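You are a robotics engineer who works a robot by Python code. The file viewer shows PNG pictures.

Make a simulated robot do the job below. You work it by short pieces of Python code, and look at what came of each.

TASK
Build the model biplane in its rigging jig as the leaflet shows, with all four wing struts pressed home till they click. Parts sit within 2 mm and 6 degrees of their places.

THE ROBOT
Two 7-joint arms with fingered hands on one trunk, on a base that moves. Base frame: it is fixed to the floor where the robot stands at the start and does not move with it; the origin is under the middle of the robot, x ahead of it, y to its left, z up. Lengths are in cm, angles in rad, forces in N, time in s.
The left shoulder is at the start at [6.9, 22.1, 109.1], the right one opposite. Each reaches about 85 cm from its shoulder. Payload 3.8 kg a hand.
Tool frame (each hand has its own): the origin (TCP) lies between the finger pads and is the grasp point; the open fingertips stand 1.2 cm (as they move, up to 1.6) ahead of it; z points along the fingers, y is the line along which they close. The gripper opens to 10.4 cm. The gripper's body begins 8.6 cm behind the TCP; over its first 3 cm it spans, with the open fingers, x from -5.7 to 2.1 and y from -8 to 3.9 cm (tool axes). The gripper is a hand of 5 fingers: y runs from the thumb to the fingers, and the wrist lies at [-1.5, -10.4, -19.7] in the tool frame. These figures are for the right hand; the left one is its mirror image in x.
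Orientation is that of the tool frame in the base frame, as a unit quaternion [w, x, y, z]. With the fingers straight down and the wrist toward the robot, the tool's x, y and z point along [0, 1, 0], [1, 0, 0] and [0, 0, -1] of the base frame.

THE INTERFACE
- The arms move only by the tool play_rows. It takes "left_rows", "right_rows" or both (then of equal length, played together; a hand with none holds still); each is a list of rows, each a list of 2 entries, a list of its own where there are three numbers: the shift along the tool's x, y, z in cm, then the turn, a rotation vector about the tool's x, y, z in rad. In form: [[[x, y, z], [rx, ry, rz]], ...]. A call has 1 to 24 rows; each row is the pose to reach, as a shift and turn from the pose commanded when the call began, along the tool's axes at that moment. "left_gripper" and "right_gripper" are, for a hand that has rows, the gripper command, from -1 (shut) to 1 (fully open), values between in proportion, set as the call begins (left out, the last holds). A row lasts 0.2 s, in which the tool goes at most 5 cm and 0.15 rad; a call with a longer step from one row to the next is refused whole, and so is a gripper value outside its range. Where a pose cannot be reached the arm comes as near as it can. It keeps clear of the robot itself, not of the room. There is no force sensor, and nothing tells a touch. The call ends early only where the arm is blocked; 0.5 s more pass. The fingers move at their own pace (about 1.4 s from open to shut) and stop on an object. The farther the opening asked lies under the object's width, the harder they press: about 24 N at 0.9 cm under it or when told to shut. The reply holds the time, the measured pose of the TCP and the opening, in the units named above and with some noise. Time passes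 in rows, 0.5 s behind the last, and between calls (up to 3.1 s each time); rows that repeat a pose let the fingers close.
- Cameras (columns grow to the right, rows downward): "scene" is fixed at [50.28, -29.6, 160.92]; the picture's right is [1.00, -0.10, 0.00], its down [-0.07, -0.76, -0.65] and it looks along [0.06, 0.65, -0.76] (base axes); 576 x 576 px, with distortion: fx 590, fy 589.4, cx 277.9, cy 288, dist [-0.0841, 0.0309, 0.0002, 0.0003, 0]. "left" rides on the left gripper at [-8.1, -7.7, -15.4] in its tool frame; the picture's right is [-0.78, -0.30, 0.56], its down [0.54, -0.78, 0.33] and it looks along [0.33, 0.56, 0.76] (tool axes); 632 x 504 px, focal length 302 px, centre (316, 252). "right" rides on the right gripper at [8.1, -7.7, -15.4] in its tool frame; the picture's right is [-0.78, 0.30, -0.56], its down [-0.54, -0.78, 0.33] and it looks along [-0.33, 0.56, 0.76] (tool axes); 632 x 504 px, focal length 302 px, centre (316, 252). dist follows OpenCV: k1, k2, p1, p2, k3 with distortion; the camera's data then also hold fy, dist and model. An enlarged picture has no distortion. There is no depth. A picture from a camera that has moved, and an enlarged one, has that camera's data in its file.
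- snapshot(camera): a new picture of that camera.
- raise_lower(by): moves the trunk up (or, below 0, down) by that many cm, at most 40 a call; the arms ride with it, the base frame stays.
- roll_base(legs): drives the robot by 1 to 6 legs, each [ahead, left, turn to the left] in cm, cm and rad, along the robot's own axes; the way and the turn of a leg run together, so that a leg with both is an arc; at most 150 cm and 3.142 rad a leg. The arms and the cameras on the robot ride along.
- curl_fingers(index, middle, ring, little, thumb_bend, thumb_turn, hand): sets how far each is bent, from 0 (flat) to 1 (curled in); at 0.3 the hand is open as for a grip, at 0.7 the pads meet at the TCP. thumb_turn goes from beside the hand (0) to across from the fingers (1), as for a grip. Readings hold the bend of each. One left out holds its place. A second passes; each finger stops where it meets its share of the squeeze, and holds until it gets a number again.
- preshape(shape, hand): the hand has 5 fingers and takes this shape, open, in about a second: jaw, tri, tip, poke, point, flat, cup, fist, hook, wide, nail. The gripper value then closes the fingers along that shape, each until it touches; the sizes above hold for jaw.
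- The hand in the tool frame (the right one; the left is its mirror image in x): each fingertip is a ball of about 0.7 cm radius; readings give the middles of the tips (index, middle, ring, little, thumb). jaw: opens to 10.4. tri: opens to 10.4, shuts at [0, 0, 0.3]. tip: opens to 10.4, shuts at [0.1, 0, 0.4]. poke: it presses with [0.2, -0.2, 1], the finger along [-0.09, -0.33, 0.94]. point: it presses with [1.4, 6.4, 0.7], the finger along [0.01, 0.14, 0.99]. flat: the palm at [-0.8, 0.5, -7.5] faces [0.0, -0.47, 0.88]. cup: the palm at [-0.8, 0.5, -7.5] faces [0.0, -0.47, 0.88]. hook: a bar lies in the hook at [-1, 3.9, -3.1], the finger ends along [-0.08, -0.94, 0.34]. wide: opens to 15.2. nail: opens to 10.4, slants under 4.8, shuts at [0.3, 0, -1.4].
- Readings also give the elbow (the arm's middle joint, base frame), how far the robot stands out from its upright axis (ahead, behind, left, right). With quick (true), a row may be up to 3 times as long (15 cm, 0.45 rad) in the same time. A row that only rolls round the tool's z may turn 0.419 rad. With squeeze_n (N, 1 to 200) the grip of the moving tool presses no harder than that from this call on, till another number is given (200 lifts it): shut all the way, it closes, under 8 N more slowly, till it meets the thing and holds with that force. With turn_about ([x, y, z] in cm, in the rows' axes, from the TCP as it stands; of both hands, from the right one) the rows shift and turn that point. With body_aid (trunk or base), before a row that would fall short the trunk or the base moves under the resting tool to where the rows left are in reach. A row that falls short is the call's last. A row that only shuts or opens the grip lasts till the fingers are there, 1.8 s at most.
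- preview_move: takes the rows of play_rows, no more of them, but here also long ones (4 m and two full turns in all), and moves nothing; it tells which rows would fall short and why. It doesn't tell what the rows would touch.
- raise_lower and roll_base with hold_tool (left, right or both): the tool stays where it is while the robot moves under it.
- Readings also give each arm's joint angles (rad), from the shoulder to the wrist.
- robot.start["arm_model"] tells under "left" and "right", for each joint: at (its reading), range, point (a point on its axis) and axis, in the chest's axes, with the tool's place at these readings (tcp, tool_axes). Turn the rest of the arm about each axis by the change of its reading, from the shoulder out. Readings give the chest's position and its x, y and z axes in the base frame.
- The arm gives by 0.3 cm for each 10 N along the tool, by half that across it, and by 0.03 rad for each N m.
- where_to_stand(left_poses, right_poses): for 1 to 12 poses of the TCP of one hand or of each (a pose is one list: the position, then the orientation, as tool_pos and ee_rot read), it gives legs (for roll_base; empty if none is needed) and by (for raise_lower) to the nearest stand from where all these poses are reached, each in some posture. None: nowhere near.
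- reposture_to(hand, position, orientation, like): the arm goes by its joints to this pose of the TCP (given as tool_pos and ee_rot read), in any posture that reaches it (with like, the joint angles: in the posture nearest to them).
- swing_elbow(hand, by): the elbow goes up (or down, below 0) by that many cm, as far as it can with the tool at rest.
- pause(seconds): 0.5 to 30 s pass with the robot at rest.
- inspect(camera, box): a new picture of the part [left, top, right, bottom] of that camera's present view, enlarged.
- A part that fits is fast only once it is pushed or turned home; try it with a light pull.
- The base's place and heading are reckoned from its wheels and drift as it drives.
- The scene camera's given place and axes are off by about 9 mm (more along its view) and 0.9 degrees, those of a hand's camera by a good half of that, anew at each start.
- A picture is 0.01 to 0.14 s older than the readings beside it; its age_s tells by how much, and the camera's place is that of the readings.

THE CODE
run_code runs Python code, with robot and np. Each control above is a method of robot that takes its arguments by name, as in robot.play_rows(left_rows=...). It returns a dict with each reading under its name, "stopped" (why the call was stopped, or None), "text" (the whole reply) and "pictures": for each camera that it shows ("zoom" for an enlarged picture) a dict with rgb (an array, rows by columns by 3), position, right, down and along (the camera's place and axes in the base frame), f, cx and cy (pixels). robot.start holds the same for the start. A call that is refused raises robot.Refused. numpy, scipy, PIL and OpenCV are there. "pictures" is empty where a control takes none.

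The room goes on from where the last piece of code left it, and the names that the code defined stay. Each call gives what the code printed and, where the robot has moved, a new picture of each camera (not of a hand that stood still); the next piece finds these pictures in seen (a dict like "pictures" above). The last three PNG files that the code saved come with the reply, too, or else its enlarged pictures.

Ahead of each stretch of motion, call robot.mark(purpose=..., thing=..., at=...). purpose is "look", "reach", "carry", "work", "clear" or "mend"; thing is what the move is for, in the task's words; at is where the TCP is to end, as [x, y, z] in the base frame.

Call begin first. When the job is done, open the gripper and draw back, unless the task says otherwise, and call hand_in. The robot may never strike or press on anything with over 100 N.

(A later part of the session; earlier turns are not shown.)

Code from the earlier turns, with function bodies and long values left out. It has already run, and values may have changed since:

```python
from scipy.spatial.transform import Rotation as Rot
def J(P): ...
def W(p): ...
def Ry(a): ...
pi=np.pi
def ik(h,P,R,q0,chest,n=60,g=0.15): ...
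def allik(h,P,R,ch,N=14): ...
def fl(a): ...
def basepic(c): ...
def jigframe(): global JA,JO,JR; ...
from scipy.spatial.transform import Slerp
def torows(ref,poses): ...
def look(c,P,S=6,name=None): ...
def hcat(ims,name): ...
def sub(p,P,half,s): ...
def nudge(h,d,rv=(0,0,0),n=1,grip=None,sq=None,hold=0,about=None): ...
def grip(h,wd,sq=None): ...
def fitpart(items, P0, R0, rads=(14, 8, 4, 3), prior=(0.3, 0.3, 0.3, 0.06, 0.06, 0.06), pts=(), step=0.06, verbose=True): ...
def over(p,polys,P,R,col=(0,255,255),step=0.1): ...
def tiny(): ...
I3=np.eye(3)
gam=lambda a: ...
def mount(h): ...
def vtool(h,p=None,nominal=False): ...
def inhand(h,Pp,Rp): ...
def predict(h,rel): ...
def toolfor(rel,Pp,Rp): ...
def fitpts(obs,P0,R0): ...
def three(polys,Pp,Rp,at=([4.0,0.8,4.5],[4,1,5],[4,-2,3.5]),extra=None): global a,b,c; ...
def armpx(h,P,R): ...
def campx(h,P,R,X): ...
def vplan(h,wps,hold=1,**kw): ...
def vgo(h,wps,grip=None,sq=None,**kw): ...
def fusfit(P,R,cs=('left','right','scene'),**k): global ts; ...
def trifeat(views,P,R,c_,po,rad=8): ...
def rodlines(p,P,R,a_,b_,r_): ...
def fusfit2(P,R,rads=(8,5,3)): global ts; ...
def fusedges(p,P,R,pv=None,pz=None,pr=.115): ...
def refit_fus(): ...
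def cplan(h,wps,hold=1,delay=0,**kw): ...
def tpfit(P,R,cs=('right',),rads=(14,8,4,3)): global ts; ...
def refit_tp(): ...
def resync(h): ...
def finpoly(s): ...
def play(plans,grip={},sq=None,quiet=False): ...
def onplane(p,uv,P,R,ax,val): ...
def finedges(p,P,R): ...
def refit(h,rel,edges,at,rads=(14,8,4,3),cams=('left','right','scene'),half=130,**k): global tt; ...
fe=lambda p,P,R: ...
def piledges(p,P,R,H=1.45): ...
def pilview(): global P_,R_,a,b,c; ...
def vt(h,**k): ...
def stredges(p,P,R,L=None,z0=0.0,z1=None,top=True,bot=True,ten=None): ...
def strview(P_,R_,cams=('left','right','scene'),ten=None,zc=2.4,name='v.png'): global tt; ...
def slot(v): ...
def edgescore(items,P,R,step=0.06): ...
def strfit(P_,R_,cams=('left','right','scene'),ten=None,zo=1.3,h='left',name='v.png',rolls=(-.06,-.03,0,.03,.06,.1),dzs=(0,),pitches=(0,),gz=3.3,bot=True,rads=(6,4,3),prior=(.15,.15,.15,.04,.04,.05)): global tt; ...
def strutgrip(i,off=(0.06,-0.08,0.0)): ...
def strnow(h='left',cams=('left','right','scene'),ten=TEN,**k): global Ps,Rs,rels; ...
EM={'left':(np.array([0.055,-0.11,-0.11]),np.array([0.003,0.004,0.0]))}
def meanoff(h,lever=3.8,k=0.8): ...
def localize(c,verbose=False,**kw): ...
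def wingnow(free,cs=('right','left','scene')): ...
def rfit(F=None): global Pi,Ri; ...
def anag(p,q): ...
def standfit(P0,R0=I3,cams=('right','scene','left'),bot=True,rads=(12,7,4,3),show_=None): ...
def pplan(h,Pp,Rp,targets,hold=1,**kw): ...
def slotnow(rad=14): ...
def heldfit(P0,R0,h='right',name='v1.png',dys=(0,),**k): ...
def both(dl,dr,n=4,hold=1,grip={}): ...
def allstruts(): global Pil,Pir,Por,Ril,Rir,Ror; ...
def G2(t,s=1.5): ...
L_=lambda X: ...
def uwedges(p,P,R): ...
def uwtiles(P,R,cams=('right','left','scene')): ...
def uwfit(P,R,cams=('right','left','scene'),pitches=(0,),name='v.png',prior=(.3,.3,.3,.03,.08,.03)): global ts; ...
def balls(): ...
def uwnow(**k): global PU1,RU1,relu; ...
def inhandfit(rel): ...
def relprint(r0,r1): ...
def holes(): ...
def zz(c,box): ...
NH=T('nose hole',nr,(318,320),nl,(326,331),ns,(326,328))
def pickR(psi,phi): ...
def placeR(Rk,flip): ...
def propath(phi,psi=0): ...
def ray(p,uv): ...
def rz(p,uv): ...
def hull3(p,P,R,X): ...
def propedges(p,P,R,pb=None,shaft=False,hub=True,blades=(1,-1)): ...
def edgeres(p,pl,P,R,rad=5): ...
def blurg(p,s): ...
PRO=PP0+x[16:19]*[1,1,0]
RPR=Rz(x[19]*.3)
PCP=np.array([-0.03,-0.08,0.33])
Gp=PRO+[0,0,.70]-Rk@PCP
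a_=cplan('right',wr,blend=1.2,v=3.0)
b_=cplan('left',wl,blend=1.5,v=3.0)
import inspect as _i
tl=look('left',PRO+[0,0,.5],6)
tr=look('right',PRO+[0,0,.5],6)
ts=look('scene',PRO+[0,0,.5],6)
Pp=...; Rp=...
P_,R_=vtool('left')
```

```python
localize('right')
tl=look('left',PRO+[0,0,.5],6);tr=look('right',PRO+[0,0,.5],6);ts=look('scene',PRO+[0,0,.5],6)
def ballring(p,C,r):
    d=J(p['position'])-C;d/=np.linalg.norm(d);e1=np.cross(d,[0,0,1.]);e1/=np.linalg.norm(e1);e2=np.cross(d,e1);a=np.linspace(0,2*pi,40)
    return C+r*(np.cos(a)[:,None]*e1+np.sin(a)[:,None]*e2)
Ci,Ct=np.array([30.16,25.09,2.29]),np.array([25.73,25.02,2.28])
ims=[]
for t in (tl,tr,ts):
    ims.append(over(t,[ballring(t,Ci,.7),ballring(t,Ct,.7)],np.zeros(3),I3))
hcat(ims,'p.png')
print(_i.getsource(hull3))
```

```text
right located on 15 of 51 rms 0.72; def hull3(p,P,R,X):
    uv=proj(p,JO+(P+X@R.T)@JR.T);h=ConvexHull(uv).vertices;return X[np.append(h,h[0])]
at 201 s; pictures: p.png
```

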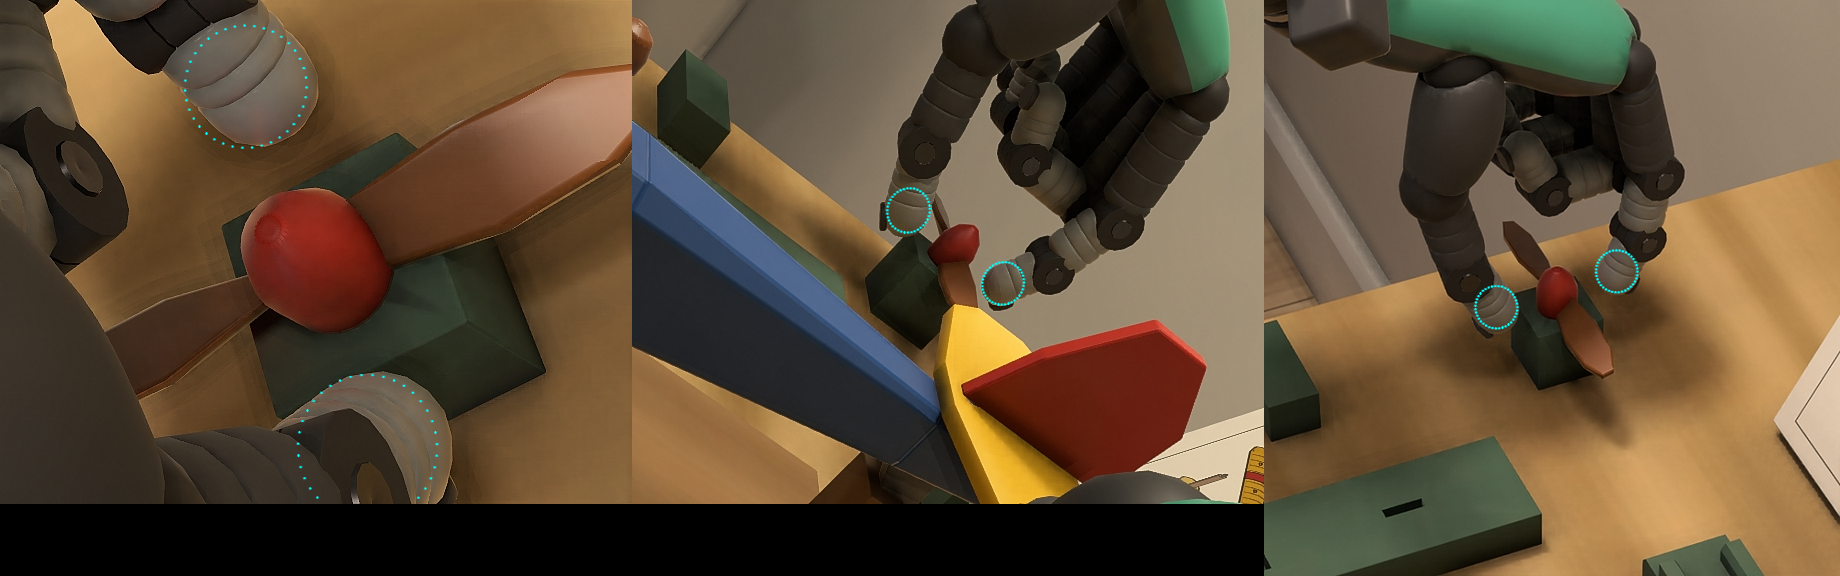

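```python
grip('left',0,6)
localize('left');localize('right');vt('left')
tl=look('left',PRO+[0,0,.5],6);tr=look('right',PRO+[0,0,.5],6);ts=look('scene',PRO+[0,0,.5],6)
Pp1,Rp1=fitpart([(t,propedges(t,Pp,Rp)) for t in (tl,tr,ts)],Pp,Rp,rads=(8,4,3),prior=(.2,.2,.1,.05,.05,.05))
hcat([over(t,propedges(t,Pp1,Rp1),Pp1,Rp1) for t in (tl,tr,ts)],'p.png')
hcat([t['rgb'] for t in (tl,tr,ts)],'p2.png')
```

```text
left J [27.952 25.014  2.593] yaw -0.0004 z [ 0.0424 -0.144  -0.9887] w 0.95 q [1.243, 0.609, -0.808, 1.25, 0.857, -1.121, 0.456] t 202.9
   tips [[-0.19, 1.17, 0.36], [0.79, -0.41, -5.33], [0.01, -1.37, 0.36]]
left located on 8 of 11 rms 0.47; right located on 14 of 51 rms 0.75; left located on 10 of 11 rms 0.71;    vision TCP [27.975 25.057  2.731] z [ 0.0422 -0.1406 -0.9892] tips [[29.16, 24.82, 2.45], [27.35, 26.59, 7.87], [26.62, 25.02, 2.31]]
   vision-cmd [-0.068 -0.082 -0.105] [0.0089 0.0074 0.0005]
part at [27.886 24.995  1.607] rot [-0.0184  0.0037 -0.0475] sd [0.008 0.007 0.011 0.005 0.01  0.003] inl [0.39, 0.55, 0.66]
at 203 s; pictures: scene, left, p.png, p2.png
```

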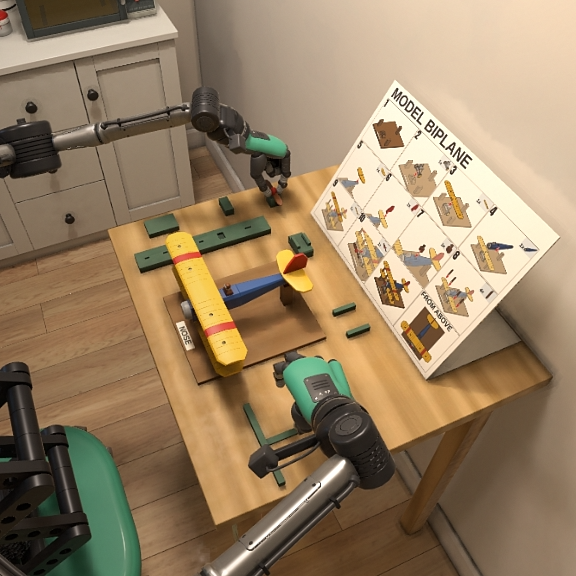

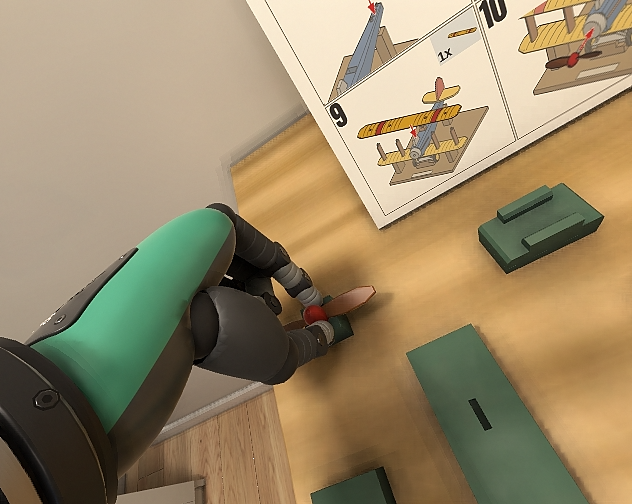

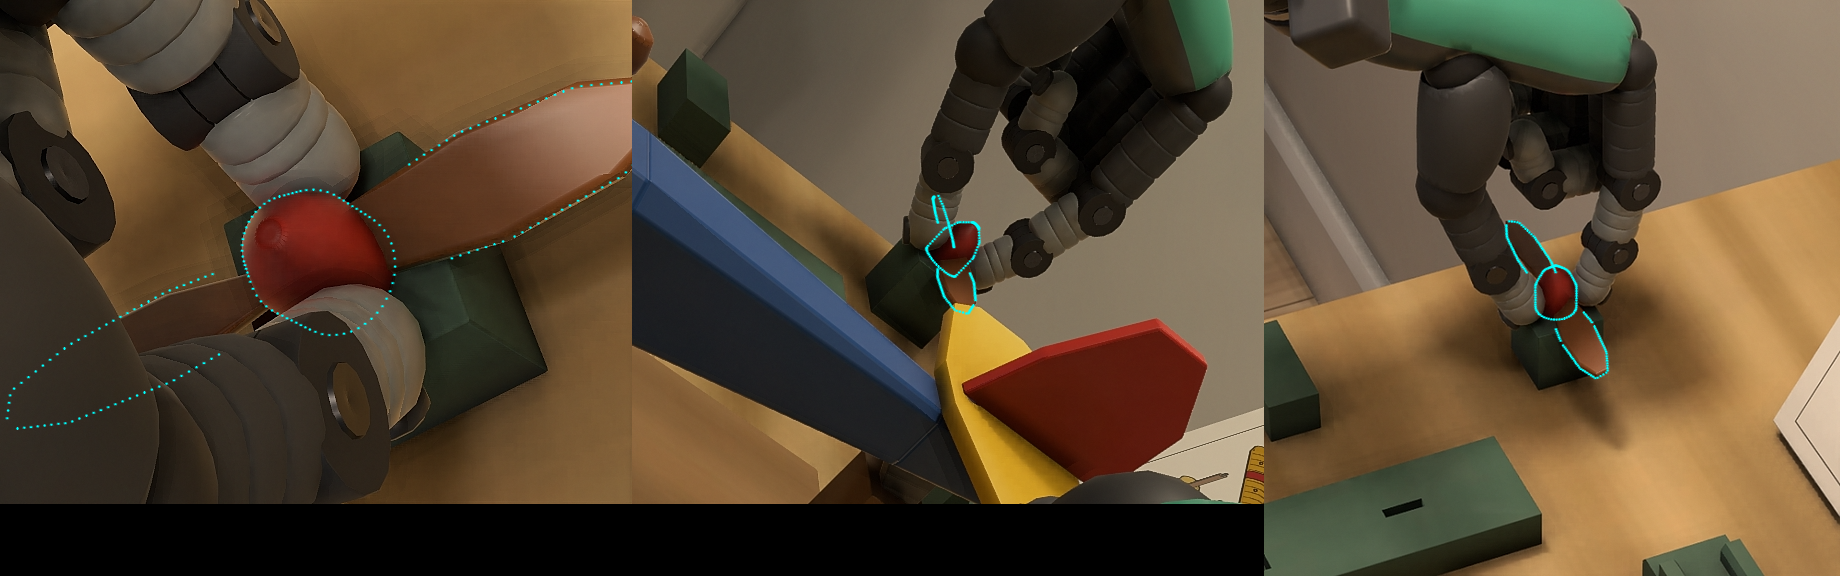

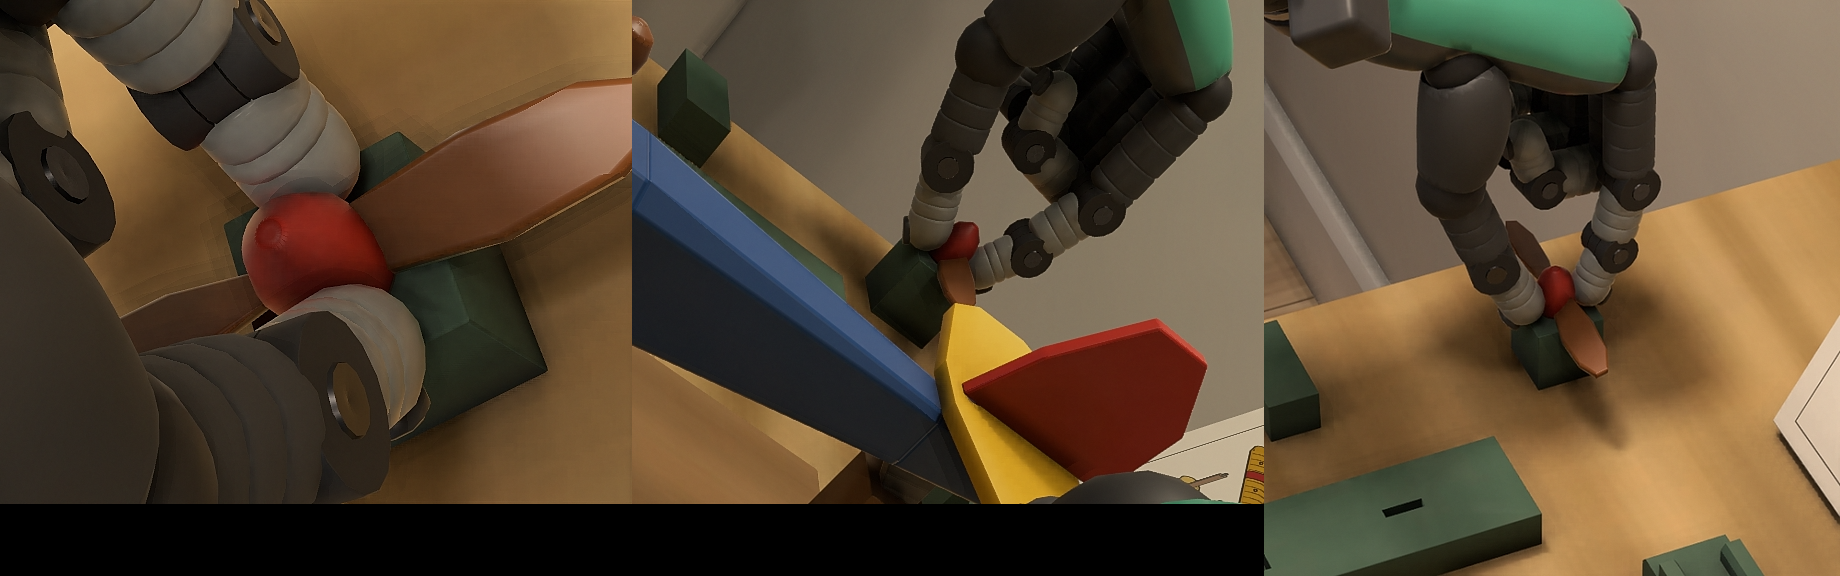

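```python
relP0=inhand('left',Pp1,Rp1)
robot.mark(purpose='carry',thing='propeller',at=fl(W(NH+[-1.1,0,0])))
nudge('left',[0,0,3.2],n=4)
localize('left');localize('right');vt('left')
Pq_,Rq_=predict('left',relP0)
tl=look('left',Pq_+[0,0,.1],6);tr=look('right',Pq_+[0,0,.1],6);ts=look('scene',Pq_+[0,0,.1],6)
Pp2,Rp2=fitpart([(t,propedges(t,Pq_,Rq_)) for t in (tl,tr,ts)],Pq_,Rq_,rads=(12,8,4,3),prior=(.2,.2,.2,.1,.1,.1))
hcat([over(t,propedges(t,Pp2,Rp2,shaft=True),Pp2,Rp2) for t in (tl,tr,ts)],'p.png')
hcat([t['rgb'] for t in (tl,tr,ts)],'p2.png')
```

```text
left J [28.122 25.147  5.923] yaw -0.0004 z [ 0.0424 -0.144  -0.9887] w 0.93 q [1.292, 0.609, -0.789, 1.258, 0.873, -1.185, 0.447] t 204.2
   rows 4 meas-cmd [ 0.102 -0.01  -0.113] [ 0.0055  0.0071 -0.0001]
left located on 7 of 12 rms 0.27; right located on 13 of 51 rms 0.75; left located on 11 of 12 rms 0.63;    vision TCP [28.042 25.227  6.004] z [ 0.0439 -0.1409 -0.9891] tips [[29.23, 24.99, 5.73], [27.61, 26.84, 11.62], [26.74, 25.18, 5.62]]
   vision-cmd [ 0.022  0.07  -0.032] [0.0086 0.0057 0.0009]
part at [27.958 25.169  4.893] rot [-0.0233  0.0108 -0.0785] sd [0.008 0.006 0.01  0.004 0.011 0.002] inl [0.37, 0.55, 0.61]
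at 204 s; pictures: scene, left, p.png, p2.png
```

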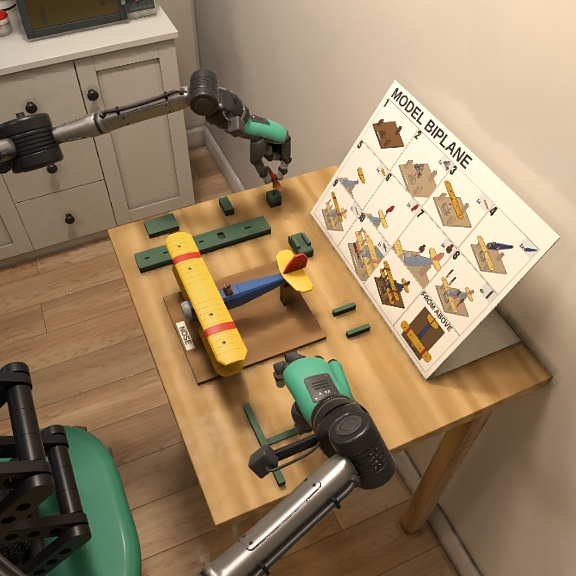

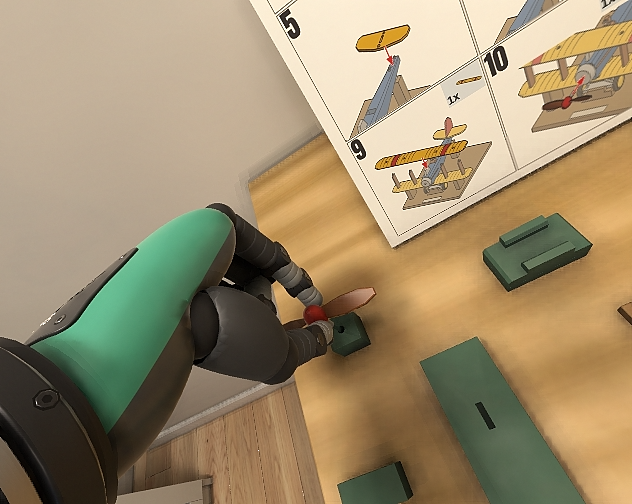

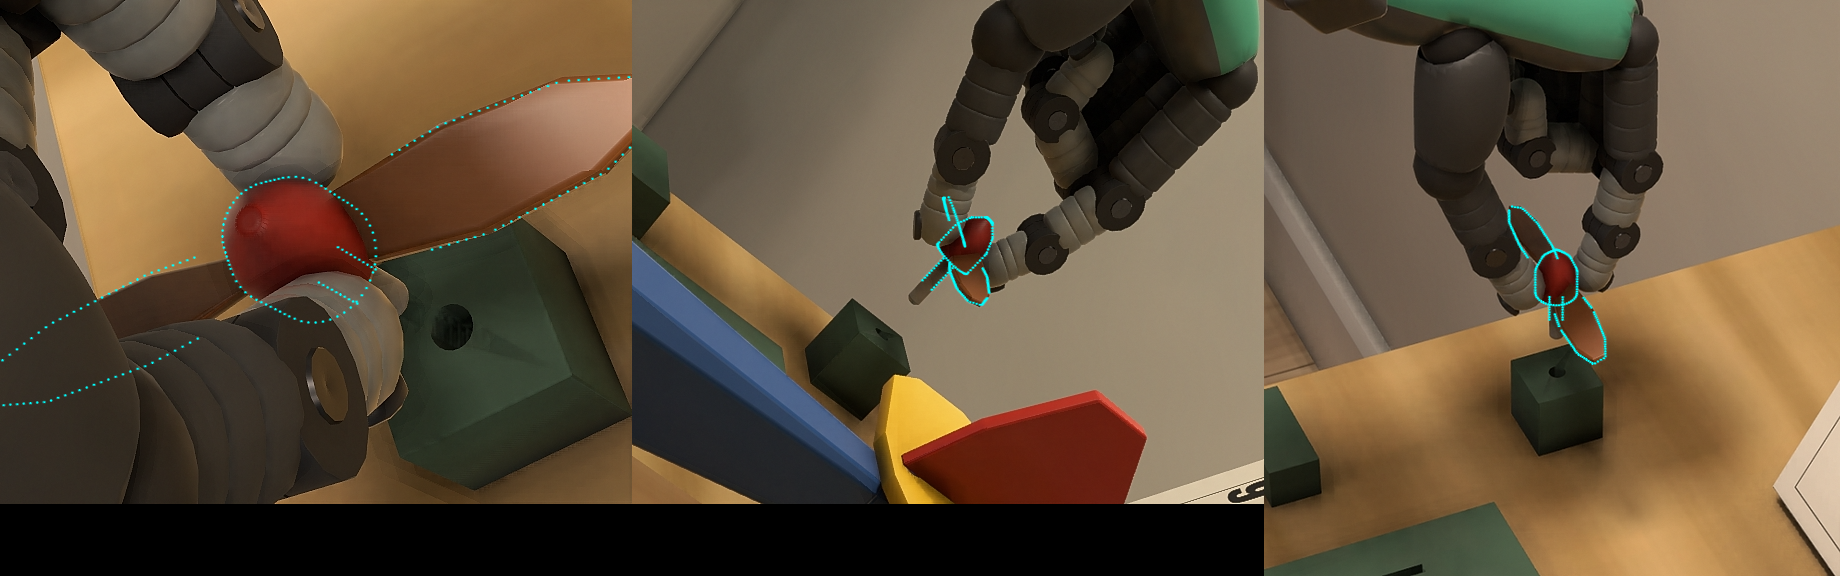

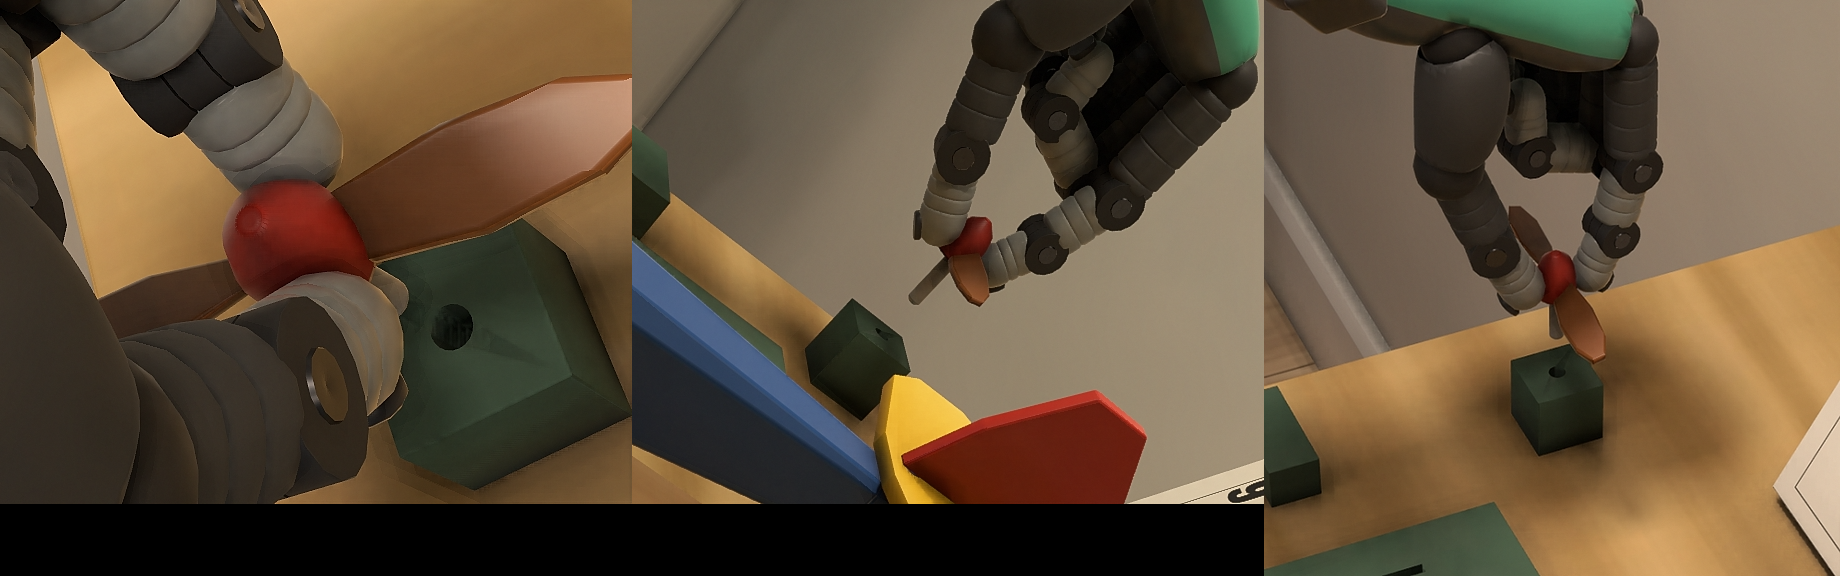

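```python
Ce=Pp2+Rp2@[0,0,-1.0]
ims=[]
for t,half in ((tl,80),(tr,55),(ts,55)):
    s_=sub(t,Ce,half,600/(2*half)); ims.append(s_)
hcat([G2(s_) if False else gam(s_['rgb']) for s_ in ims],'p.png')
```

```text
at 204 s; pictures: p.png
```

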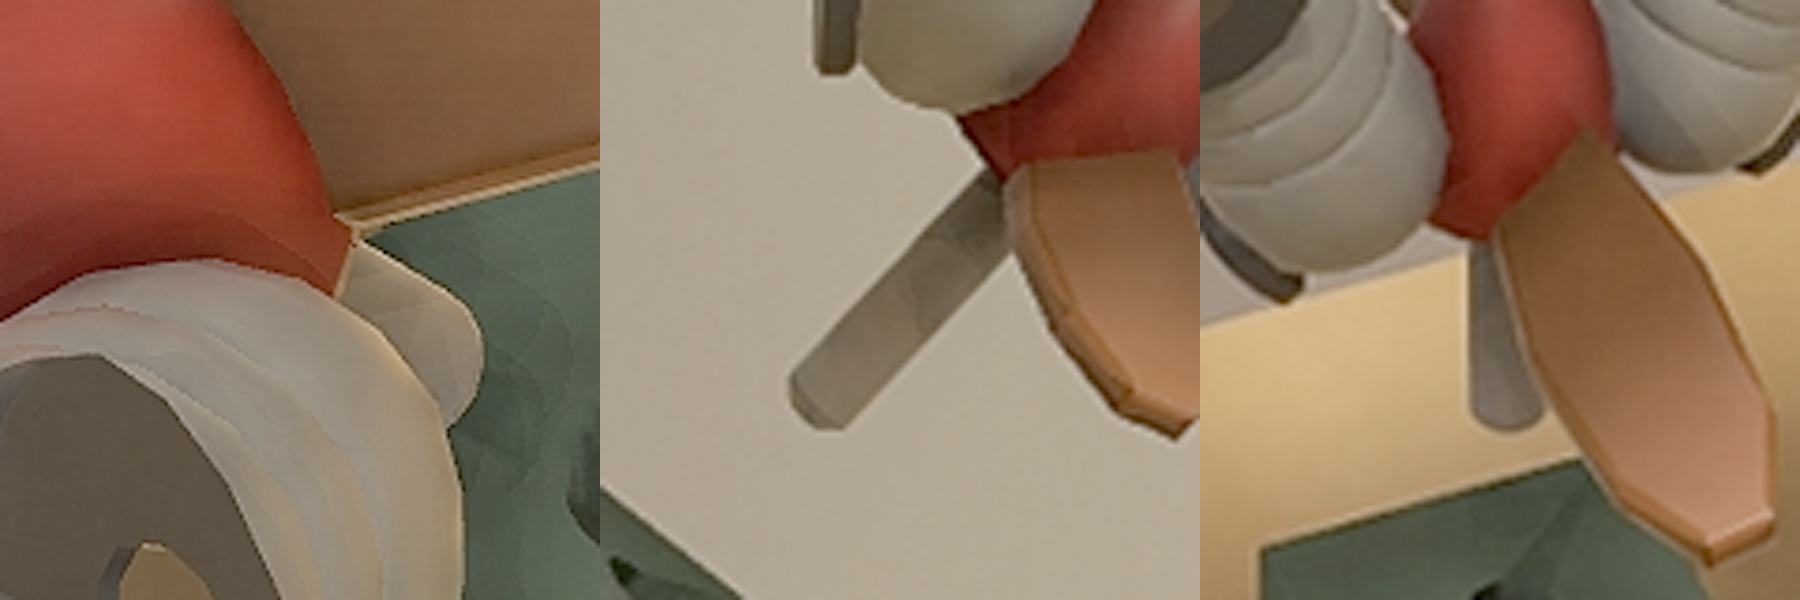

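```python
SHP=[0.23,1.8,0.16,0.08]
def shaftedges(p,P,R,sh=None,zmax=-.25):
    r,L,r2,c=SHP if sh is None else sh
    a_=np.linspace(0,2*pi,48,endpoint=False);cs=lambda r,z:np.stack([r*np.cos(a_),r*np.sin(a_),np.full(48,z)],1)
    H_=hull3(p,P,R,np.vstack([cs(r,zmax),cs(r,-L+c),cs(r2,-L)]));out=[];cur=[]
    for A_,B_ in zip(H_[:-1],H_[1:]):
        if A_[2]>zmax-1e-6 and B_[2]>zmax-1e-6:
            if cur: out.append(np.array(cur));cur=[]
            continue
        if not cur: cur=[A_]
        cur.append(B_)
    if cur: out.append(np.array(cur))
    return out
for r_,L_ in ((.23,1.7),(.23,1.8),(.23,1.9),(.21,1.8),(.25,1.8)):
    sh=[r_,L_,r_-.07,.08];print(r_,L_,end=' ')
    Pa,Ra=fitpart([(t,propedges(t,Pp2,Rp2)) for t in (tl,tr,ts)]+[(t,shaftedges(t,Pp2,Rp2,sh,zm)) for t,zm in ((tl,-1.2),(tr,-.25),(ts,-.7))],Pp2,Rp2,rads=(6,4,3),prior=(.2,.2,.2,.1,.1,.1),step=.03)
Pa,Ra=fitpart([(t,propedges(t,Pp2,Rp2)) for t in (tl,tr,ts)]+[(t,shaftedges(t,Pp2,Rp2,None,zm)) for t,zm in ((tl,-1.2),(tr,-.25),(ts,-.7))],Pp2,Rp2,rads=(6,4,3),prior=(.2,.2,.2,.1,.1,.1),step=.03)
hcat([over(dict(s_,rgb=gam(s_['rgb'])),propedges(s_,Pa,Ra)+shaftedges(s_,Pa,Ra),Pa,Ra,step=.05) for s_ in ims],'p.png')
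```

```text
0.23 1.7 part at [27.959 25.166  4.899] rot [-0.0227  0.0051 -0.0789] sd [0.004 0.005 0.008 0.003 0.004 0.002] inl [0.37, 0.5, 0.6, 0.0, 0.77, 0.44]
0.23 1.8 part at [27.961 25.164  4.884] rot [-0.0285  0.0085 -0.0799] sd [0.004 0.005 0.007 0.003 0.004 0.002] inl [0.39, 0.51, 0.57, 0.19, 0.81, 0.74]
0.23 1.9 part at [27.957 25.161  4.912] rot [-0.0206  0.0008 -0.0786] sd [0.004 0.004 0.007 0.002 0.003 0.002] inl [0.36, 0.49, 0.61, 0.26, 0.97, 0.71]
0.21 1.8 part at [27.953 25.167  4.891] rot [-0.0244  0.017  -0.0783] sd [0.004 0.005 0.007 0.003 0.004 0.002] inl [0.38, 0.52, 0.57, 0.0, 0.52, 0.6]
0.25 1.8 part at [27.962 25.167  4.881] rot [-0.028   0.0101 -0.0799] sd [0.004 0.004 0.007 0.002 0.003 0.002] inl [0.39, 0.51, 0.57, 0.58, 0.86, 0.7]
part at [27.961 25.164  4.884] rot [-0.0285  0.0085 -0.0799] sd [0.004 0.005 0.007 0.003 0.004 0.002] inl [0.39, 0.51, 0.57, 0.19, 0.81, 0.74]
at 204 s; pictures: p.png
```

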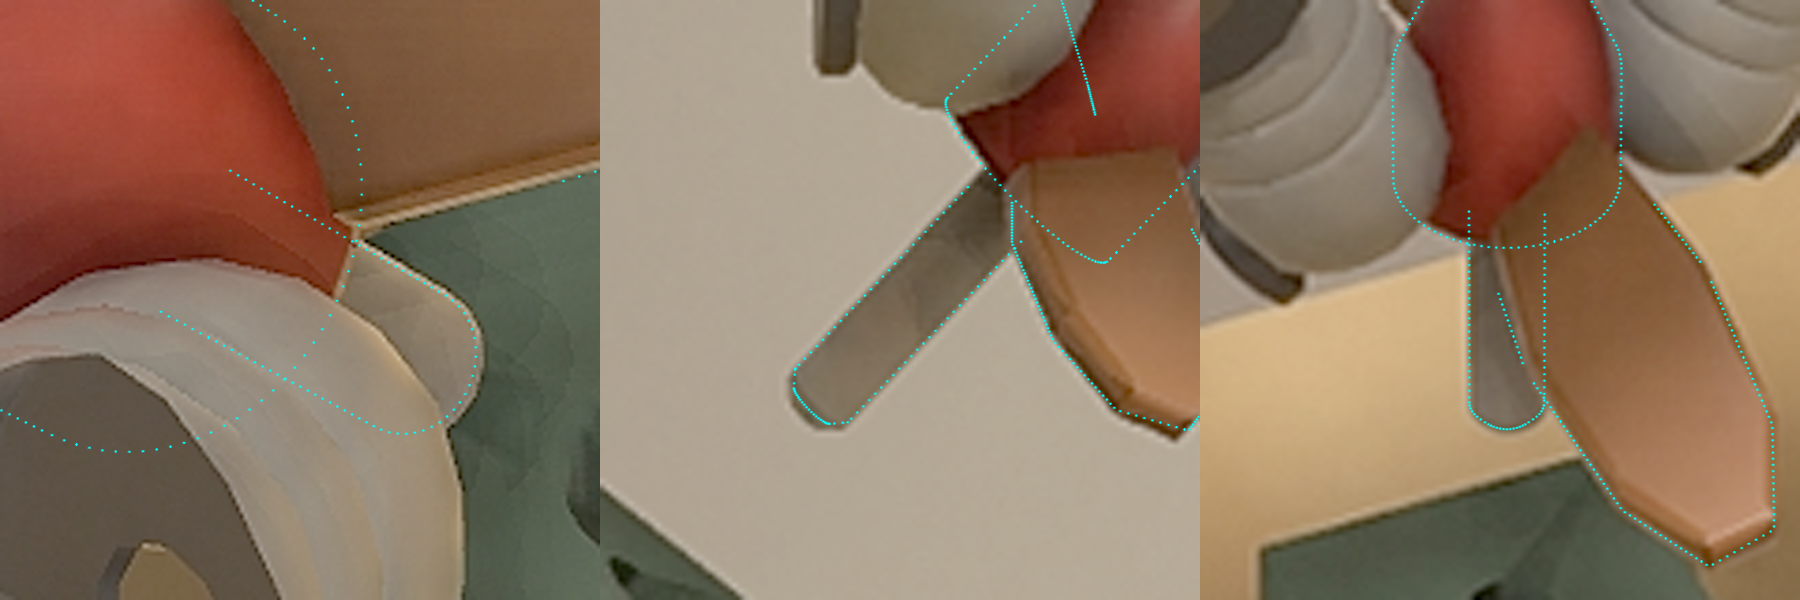

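```python
for sh in ([.24,1.88,.15,.1],[.24,1.92,.15,.1],[.25,1.88,.15,.1],[.23,1.88,.15,.1]):
    print(sh,end=' ')
    Pa,Ra=fitpart([(t,propedges(t,Pp2,Rp2)) for t in (tl,tr,ts)]+[(t,shaftedges(t,Pp2,Rp2,sh,zm)) for t,zm in ((tl,-1.2),(tr,-.25),(ts,-.7))],Pp2,Rp2,rads=(6,4,3),prior=(.2,.2,.2,.1,.1,.1),step=.03)
SHP=[.24,1.88,.15,.1]
Pa,Ra=fitpart([(t,propedges(t,Pp2,Rp2)) for t in (tl,tr,ts)]+[(t,shaftedges(t,Pp2,Rp2,None,zm)) for t,zm in ((tl,-1.2),(tr,-.25),(ts,-.7))],Pp2,Rp2,rads=(6,4,3),prior=(.2,.2,.2,.1,.1,.1),step=.03)
relP=inhand('left',Pa,Ra);print(relP[0],Rot.from_matrix(relP[1]@relP0[1].T).as_rotvec(),relP0[0])
RPF=Ry(-pi/2)@RPR
print(RPF)
print(toolfor(relP,NH,RPF))
TL0=tl
```

```text
[0.24, 1.88, 0.15, 0.1] part at [27.96  25.163  4.901] rot [-0.0233  0.0024 -0.0794] sd [0.004 0.004 0.007 0.002 0.003 0.002] inl [0.36, 0.5, 0.61, 0.57, 0.97, 0.69]
[0.24, 1.92, 0.15, 0.1] part at [27.957 25.162  4.917] rot [-0.019  -0.0027 -0.0783] sd [0.004 0.004 0.007 0.002 0.003 0.001] inl [0.37, 0.46, 0.6, 0.57, 0.96, 0.68]
[0.25, 1.88, 0.15, 0.1] part at [27.962 25.167  4.902] rot [-0.0209  0.0022 -0.0789] sd [0.004 0.004 0.006 0.002 0.003 0.001] inl [0.36, 0.5, 0.61, 0.57, 0.96, 0.7]
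[0.23, 1.88, 0.15, 0.1] part at [27.958 25.162  4.899] rot [-0.0242  0.0048 -0.0791] sd [0.004 0.004 0.007 0.002 0.003 0.002] inl [0.37, 0.51, 0.59, 0.3, 0.98, 0.74]
part at [27.96  25.163  4.901] rot [-0.0233  0.0024 -0.0794] sd [0.004 0.004 0.007 0.002 0.003 0.002] inl [0.36, 0.5, 0.61, 0.57, 0.97, 0.69]
[ 0.0913 -0.1309  1.0968] [ 0.0047 -0.0061  0.0316] [ 0.0953 -0.1373  1.1167]
[[ 0.  0. -1.]
 [ 0.  1.  0.]
 [ 1.  0.  0.]]
(array([0.2672, 0.0435, 6.24  ]), array([[ 0.1178, -0.0476,  0.9919],
       [ 0.9904,  0.0786, -0.1138],
       [-0.0726,  0.9958,  0.0564]]))
at 204 s; pictures: none, as the robot has not moved
```

```python
em=EM['left'][0]
Pq,Rq=toolfor(relP,NH+[-2.55,0,0],RPF)
Pc,Rc_=vtool('left')
Rm=lambda f:Slerp([0,1],Rot.from_matrix([Rc_,Rq]))(f).as_matrix()
car=[([23,14,13.5],Rm(.32)),([14,3,16.3],Rm(.67)),([3,-1,15.3],Rm(.92)),([-3.2,0,10],Rq),(Pq-em+[-1.0,0,.5],Rq),(Pq-em,Rq)]
c_=cplan('left',car,blend=2.5,v=3.5,w=.12)
print(len(c_[1]))
def boxd(X,lo,hi): return np.linalg.norm(np.maximum(np.maximum(np.array(lo)-X,X-np.array(hi)),0),axis=-1)
OB={'uwing':([2.7,-14,9.2],[7.3,14,9.8]),'fus':([1.37,-1.6,4],[22,1.6,9.4]),'lwing':([1.8,-14,4.3],[6.5,14,4.9]),'fin':([18.5,-.3,7],[23,.3,11]),'tail':([17,-6,7.3],[22,6,7.8]),'table':([-4.95,-50,-4],[50,50,0])}
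HP=np.array([[0,-1.4,.36],[0,1.2,.36],[0,-3,-2],[0,-4.5,-4.5],[0,-6,-7],[0,-8,-8.6],[5.7,-8,-8.6],[-2.1,-8,-8.6],[0,-8,-11.6],[0,3.5,-3],[5.5,2,-4],[1.5,-13,-19.7],[-8.1,-9.7,-15.4],[-10,-7.7,-14]])
PP=np.array([[0,0,-1.88],[0,4.2,.4],[0,-4.2,.4]])
for P_,R_ in c_[1]:
    P_=J(P_)+em;R_=JR.T@R_;Xh=P_+HP@R_.T;Xp=P_+R_@relP[0]+PP@(R_@relP[1]).T
    dh=min((boxd(Xh,*b).min().round(1),k) for k,b in OB.items());dp=min((boxd(Xp,*b).min().round(1),k) for k,b in OB.items())
    print(P_.round(1),R_[:,2].round(2),'hand',dh,'prop',dp)
print(robot.preview_move(left_rows=torows(*c_))['text'])
print('cams',J(basepic('right')['position']),J(basepic('scene')['position']))
```

```text
18
[27.5 23.7  6.8] [ 0.11 -0.15 -0.98] hand (np.float64(6.3), 'table') prop (np.float64(3.8), 'table')
[26.3 21.   8.6] [ 0.23 -0.15 -0.96] hand (np.float64(7.9), 'table') prop (np.float64(5.7), 'table')
[25.1 18.4 10.4] [ 0.34 -0.15 -0.93] hand (np.float64(9.6), 'table') prop (np.float64(7.5), 'table')
[23.9 15.7 12.2] [ 0.45 -0.15 -0.88] hand (np.float64(8.6), 'uwing') prop (np.float64(6.8), 'tail')
[22.4 13.1 13.5] [ 0.55 -0.15 -0.82] hand (np.float64(7.3), 'uwing') prop (np.float64(5.9), 'tail')
[20.5 10.7 14.2] [ 0.65 -0.15 -0.75] hand (np.float64(5.9), 'uwing') prop (np.float64(5.8), 'tail')
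[18.5  8.3 14.8] [ 0.73 -0.14 -0.67] hand (np.float64(4.2), 'uwing') prop (np.float64(5.0), 'fin')
[16.6  5.9 15.4] [ 0.81 -0.14 -0.57] hand (np.float64(3.4), 'uwing') prop (np.float64(4.4), 'fin')
[14.5  3.6 16. ] [ 0.87 -0.14 -0.47] hand (np.float64(2.6), 'uwing') prop (np.float64(4.9), 'fin')
[11.7  2.  16. ] [ 0.92 -0.13 -0.37] hand (np.float64(1.9), 'uwing') prop (np.float64(5.3), 'fus')
[ 8.4  0.8 15.7] [ 0.96 -0.13 -0.26] hand (np.float64(2.6), 'fus') prop (np.float64(5.3), 'fus')
[ 5.1 -0.3 15.4] [ 0.98 -0.12 -0.14] hand (np.float64(2.6), 'fus') prop (np.float64(5.0), 'uwing')
[ 2.  -0.9 14.2] [ 0.99 -0.12 -0.05] hand (np.float64(2.4), 'fus') prop (np.float64(4.0), 'uwing')
[-0.7 -0.5 12. ] [ 0.99 -0.12  0.01] hand (np.float64(2.1), 'fus') prop (np.float64(2.0), 'uwing')
[-2.8 -0.1  9.3] [ 0.99 -0.11  0.05] hand (np.float64(3.8), 'fus') prop (np.float64(1.2), 'fus')
[-3.  0.  7.] [ 0.99 -0.11  0.06] hand (np.float64(3.3), 'table') prop (np.float64(1.4), 'fus')
[-2.3  0.   6.2] [ 0.99 -0.11  0.06] hand (np.float64(2.2), 'table') prop (np.float64(0.7), 'fus')
[-2.3  0.   6.2] [ 0.99 -0.11  0.06] hand (np.float64(2.2), 'table') prop (np.float64(0.7), 'fus')
every row is in reach
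left fingertips at the last pose, as now bent (base frame): [[38.9, 26.4, 90.1], [32.8, 26.0, 88.4], [31.7, 27.5, 87.9], [30.9, 28.6, 87.7], [39.0, 26.4, 87.7]]
cams [  1.5427 -32.3857  19.0627] [ -8.7797 -56.6968  78.1827]
at 204 s; pictures: scene
```

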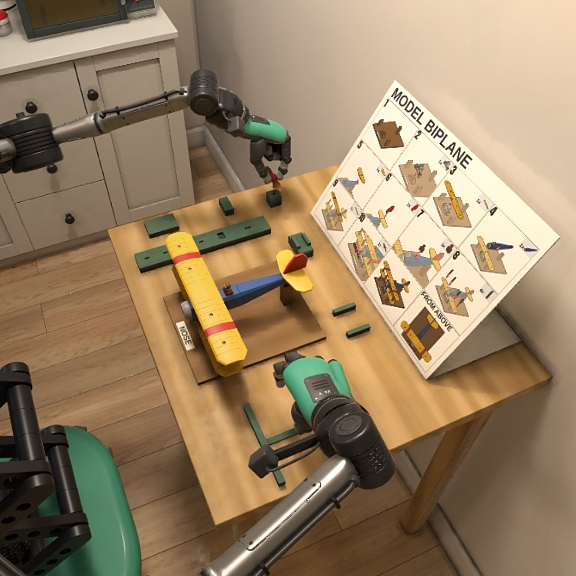

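```python
car=[([23,14,14.5],Rm(.32)),([14,3,18],Rm(.67)),([2.5,-1,16.8],Rm(.92)),([-4.0,0,10.5],Rq),(Pq-em+[-1.6,0,.7],Rq),(Pq-em,Rq)]
c_=cplan('left',car,blend=2.5,v=3.5,w=.12)
print(len(c_[1]))
for P_,R_ in c_[1]:
    P_=J(P_)+em;R_=JR.T@R_;Xh=P_+HP@R_.T;Xp=P_+R_@relP[0]+PP@(R_@relP[1]).T
    dh=min((float(boxd(Xh,*b).min().round(1)),k) for k,b in OB.items());dp=min((float(boxd(Xp,*b).min().round(1)),k) for k,b in OB.items())
    print(P_.round(1),R_[:,2].round(2),'hand',dh,'prop',dp)
print(robot.preview_move(left_rows=torows(*c_))['text'])
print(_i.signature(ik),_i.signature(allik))
```

```text
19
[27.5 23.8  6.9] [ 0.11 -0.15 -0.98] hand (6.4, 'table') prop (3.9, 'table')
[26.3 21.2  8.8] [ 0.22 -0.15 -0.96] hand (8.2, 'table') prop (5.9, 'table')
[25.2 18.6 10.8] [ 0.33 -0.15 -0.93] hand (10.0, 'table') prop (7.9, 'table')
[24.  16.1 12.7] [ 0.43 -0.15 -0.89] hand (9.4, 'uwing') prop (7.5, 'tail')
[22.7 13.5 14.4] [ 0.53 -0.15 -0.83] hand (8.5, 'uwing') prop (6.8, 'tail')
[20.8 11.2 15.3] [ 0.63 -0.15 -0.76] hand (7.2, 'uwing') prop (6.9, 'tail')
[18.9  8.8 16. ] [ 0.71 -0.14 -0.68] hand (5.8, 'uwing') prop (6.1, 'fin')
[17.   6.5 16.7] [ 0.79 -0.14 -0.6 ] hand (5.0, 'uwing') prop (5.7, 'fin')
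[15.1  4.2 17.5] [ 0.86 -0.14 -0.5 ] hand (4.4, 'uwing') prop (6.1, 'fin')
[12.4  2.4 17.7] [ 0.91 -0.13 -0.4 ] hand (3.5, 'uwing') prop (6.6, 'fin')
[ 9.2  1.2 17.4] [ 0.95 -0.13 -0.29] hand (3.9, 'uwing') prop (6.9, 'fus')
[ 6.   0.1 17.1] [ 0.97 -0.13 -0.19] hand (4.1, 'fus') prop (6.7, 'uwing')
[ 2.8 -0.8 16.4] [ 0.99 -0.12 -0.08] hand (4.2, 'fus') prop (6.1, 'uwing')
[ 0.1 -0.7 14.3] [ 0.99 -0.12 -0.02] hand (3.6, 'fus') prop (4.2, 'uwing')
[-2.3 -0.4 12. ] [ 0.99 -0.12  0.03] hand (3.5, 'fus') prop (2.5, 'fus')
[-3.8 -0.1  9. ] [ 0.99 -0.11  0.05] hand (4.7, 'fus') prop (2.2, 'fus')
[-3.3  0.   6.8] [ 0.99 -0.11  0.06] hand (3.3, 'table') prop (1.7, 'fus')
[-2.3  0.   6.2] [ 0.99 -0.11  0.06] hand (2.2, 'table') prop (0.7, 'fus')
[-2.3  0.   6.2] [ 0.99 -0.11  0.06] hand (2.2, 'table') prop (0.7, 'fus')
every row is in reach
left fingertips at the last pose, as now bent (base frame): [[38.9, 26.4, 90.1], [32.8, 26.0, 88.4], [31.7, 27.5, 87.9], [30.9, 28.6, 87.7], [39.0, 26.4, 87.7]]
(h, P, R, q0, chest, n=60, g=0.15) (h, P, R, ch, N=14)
at 204 s; pictures: scene
```

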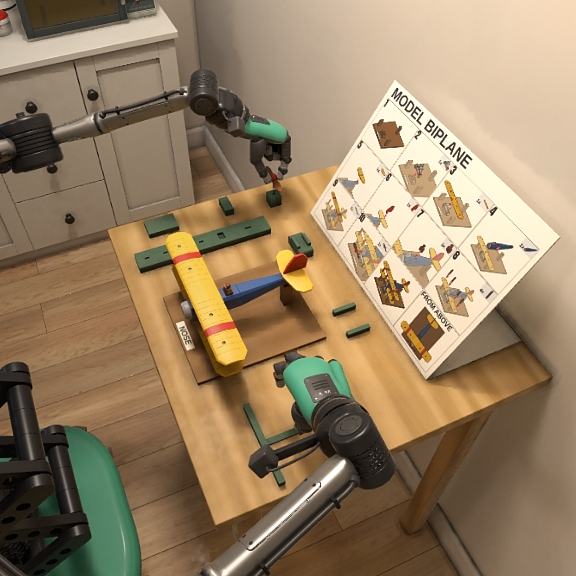

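```python
NR0=look('right',NH,6);NS0=look('scene',NH,6)
r=play({'left':c_},{})
localize('right');localize('left');vt('left')
tiny()
```

```text
left J [-2.414  0.165  6.163] yaw 2.0397 z [ 0.992  -0.1166  0.048 ] w 0.81 q [0.641, 0.475, -1.562, 1.901, -1.834, -1.546, 1.854] t 208.4
   rows 19 meas-cmd [-0.076  0.012 -0.187] [ 0.0015  0.0083 -0.0027]
Traceback (most recent call last):
  File "code210", line 3, in <module>
    localize('right');localize('left');vt('left')
    ~~~~~~~~^^^^^^^^^
  File "code144", line 2, in localize
    base=basepic(c);k=vid(base,c);b=fix(base,c);w,h=DIM[c];tiles=[];cand=[]
                      ~~~^^^^^^^^
  File "code6", line 15, in vid
    if k not in VIEWS: VIEWS[k]=dict(name=name,p=p['position'].copy(),R=Rm(p))
                                                                        ~~^^^
  File "code208", line 4, in <lambda>
    Rm=lambda f:Slerp([0,1],Rot.from_matrix([Rc_,Rq]))(f).as_matrix()
                ~~~~~~~~~~~~~~~~~~~~~~~~~~~~~~~~~~~~~~^^^
TypeError: '<' not supported between instances of 'dict' and 'dict'
at 208 s; pictures: scene, left, 5067_zoom.png, 5069_zoom.png
```

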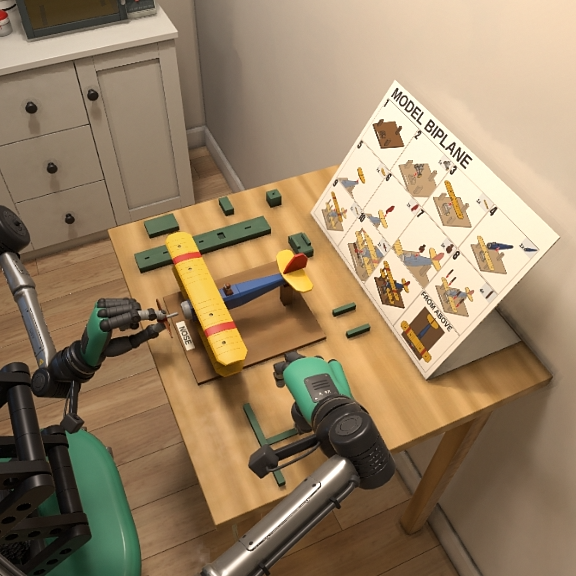

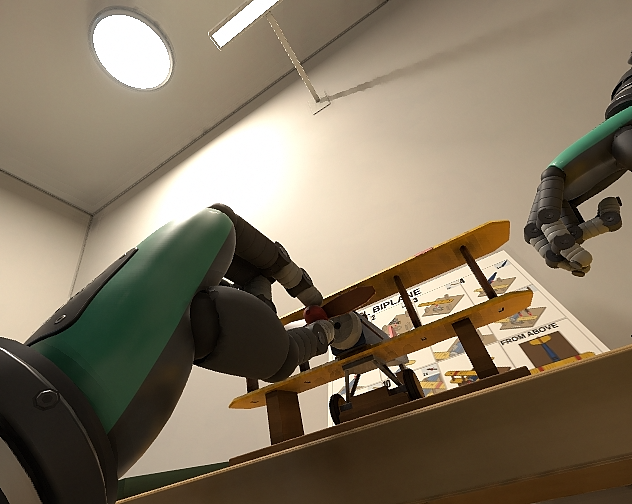

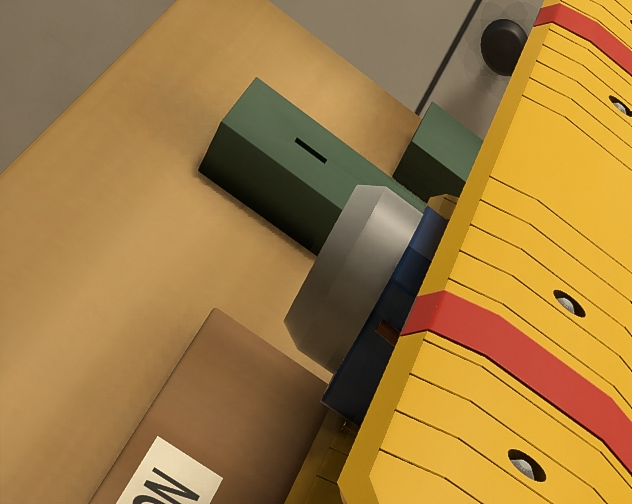

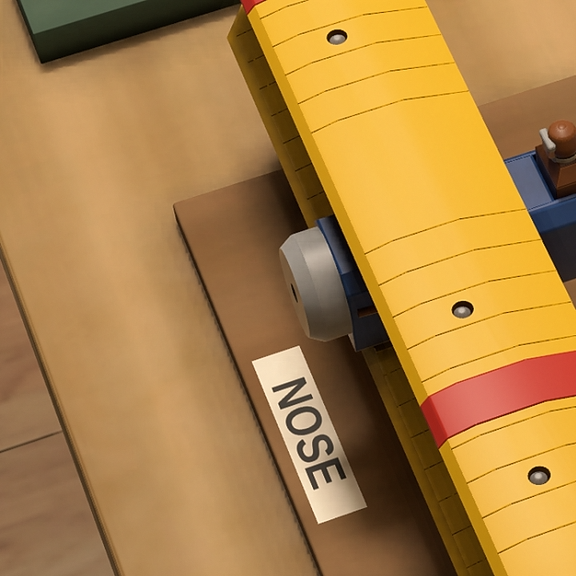

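```python
import linecache
L6=linecache.cache['code6'][2];i0=[i for i,l_ in enumerate(L6) if l_.startswith('def Rm')][0];i1=i0+1
while L6[i1].startswith(' '): i1+=1
src=''.join(L6[i0:i1]);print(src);exec(src)
localize('right')
try: localize('left')
except Exception as e: print('left loc failed',e)
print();print(vtool('left'),vtool('left',nominal=True))
Pq_,Rq_=predict('left',relP)
tl=look('left',Pq_+[1.3,0,0],6);tr=look('right',Pq_+[1.3,0,0],6);ts=look('scene',Pq_+[1.3,0,0],6)
hcat([over(t,propedges(t,Pq_,Rq_)+shaftedges(t,Pq_,Rq_),Pq_,Rq_) for t in (tl,tr,ts)],'p.png')
hcat([gam(t['rgb']) for t in (tl,tr,ts)],'p2.png')
```

```text
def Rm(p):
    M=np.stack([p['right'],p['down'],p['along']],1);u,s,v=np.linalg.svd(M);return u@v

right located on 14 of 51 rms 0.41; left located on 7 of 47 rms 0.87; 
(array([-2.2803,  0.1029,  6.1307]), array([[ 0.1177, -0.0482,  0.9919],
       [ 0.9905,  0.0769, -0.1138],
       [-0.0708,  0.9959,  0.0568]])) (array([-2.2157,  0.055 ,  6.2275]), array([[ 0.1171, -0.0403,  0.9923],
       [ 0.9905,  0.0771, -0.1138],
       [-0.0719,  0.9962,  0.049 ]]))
at 208 s; pictures: p.png, p2.png
```

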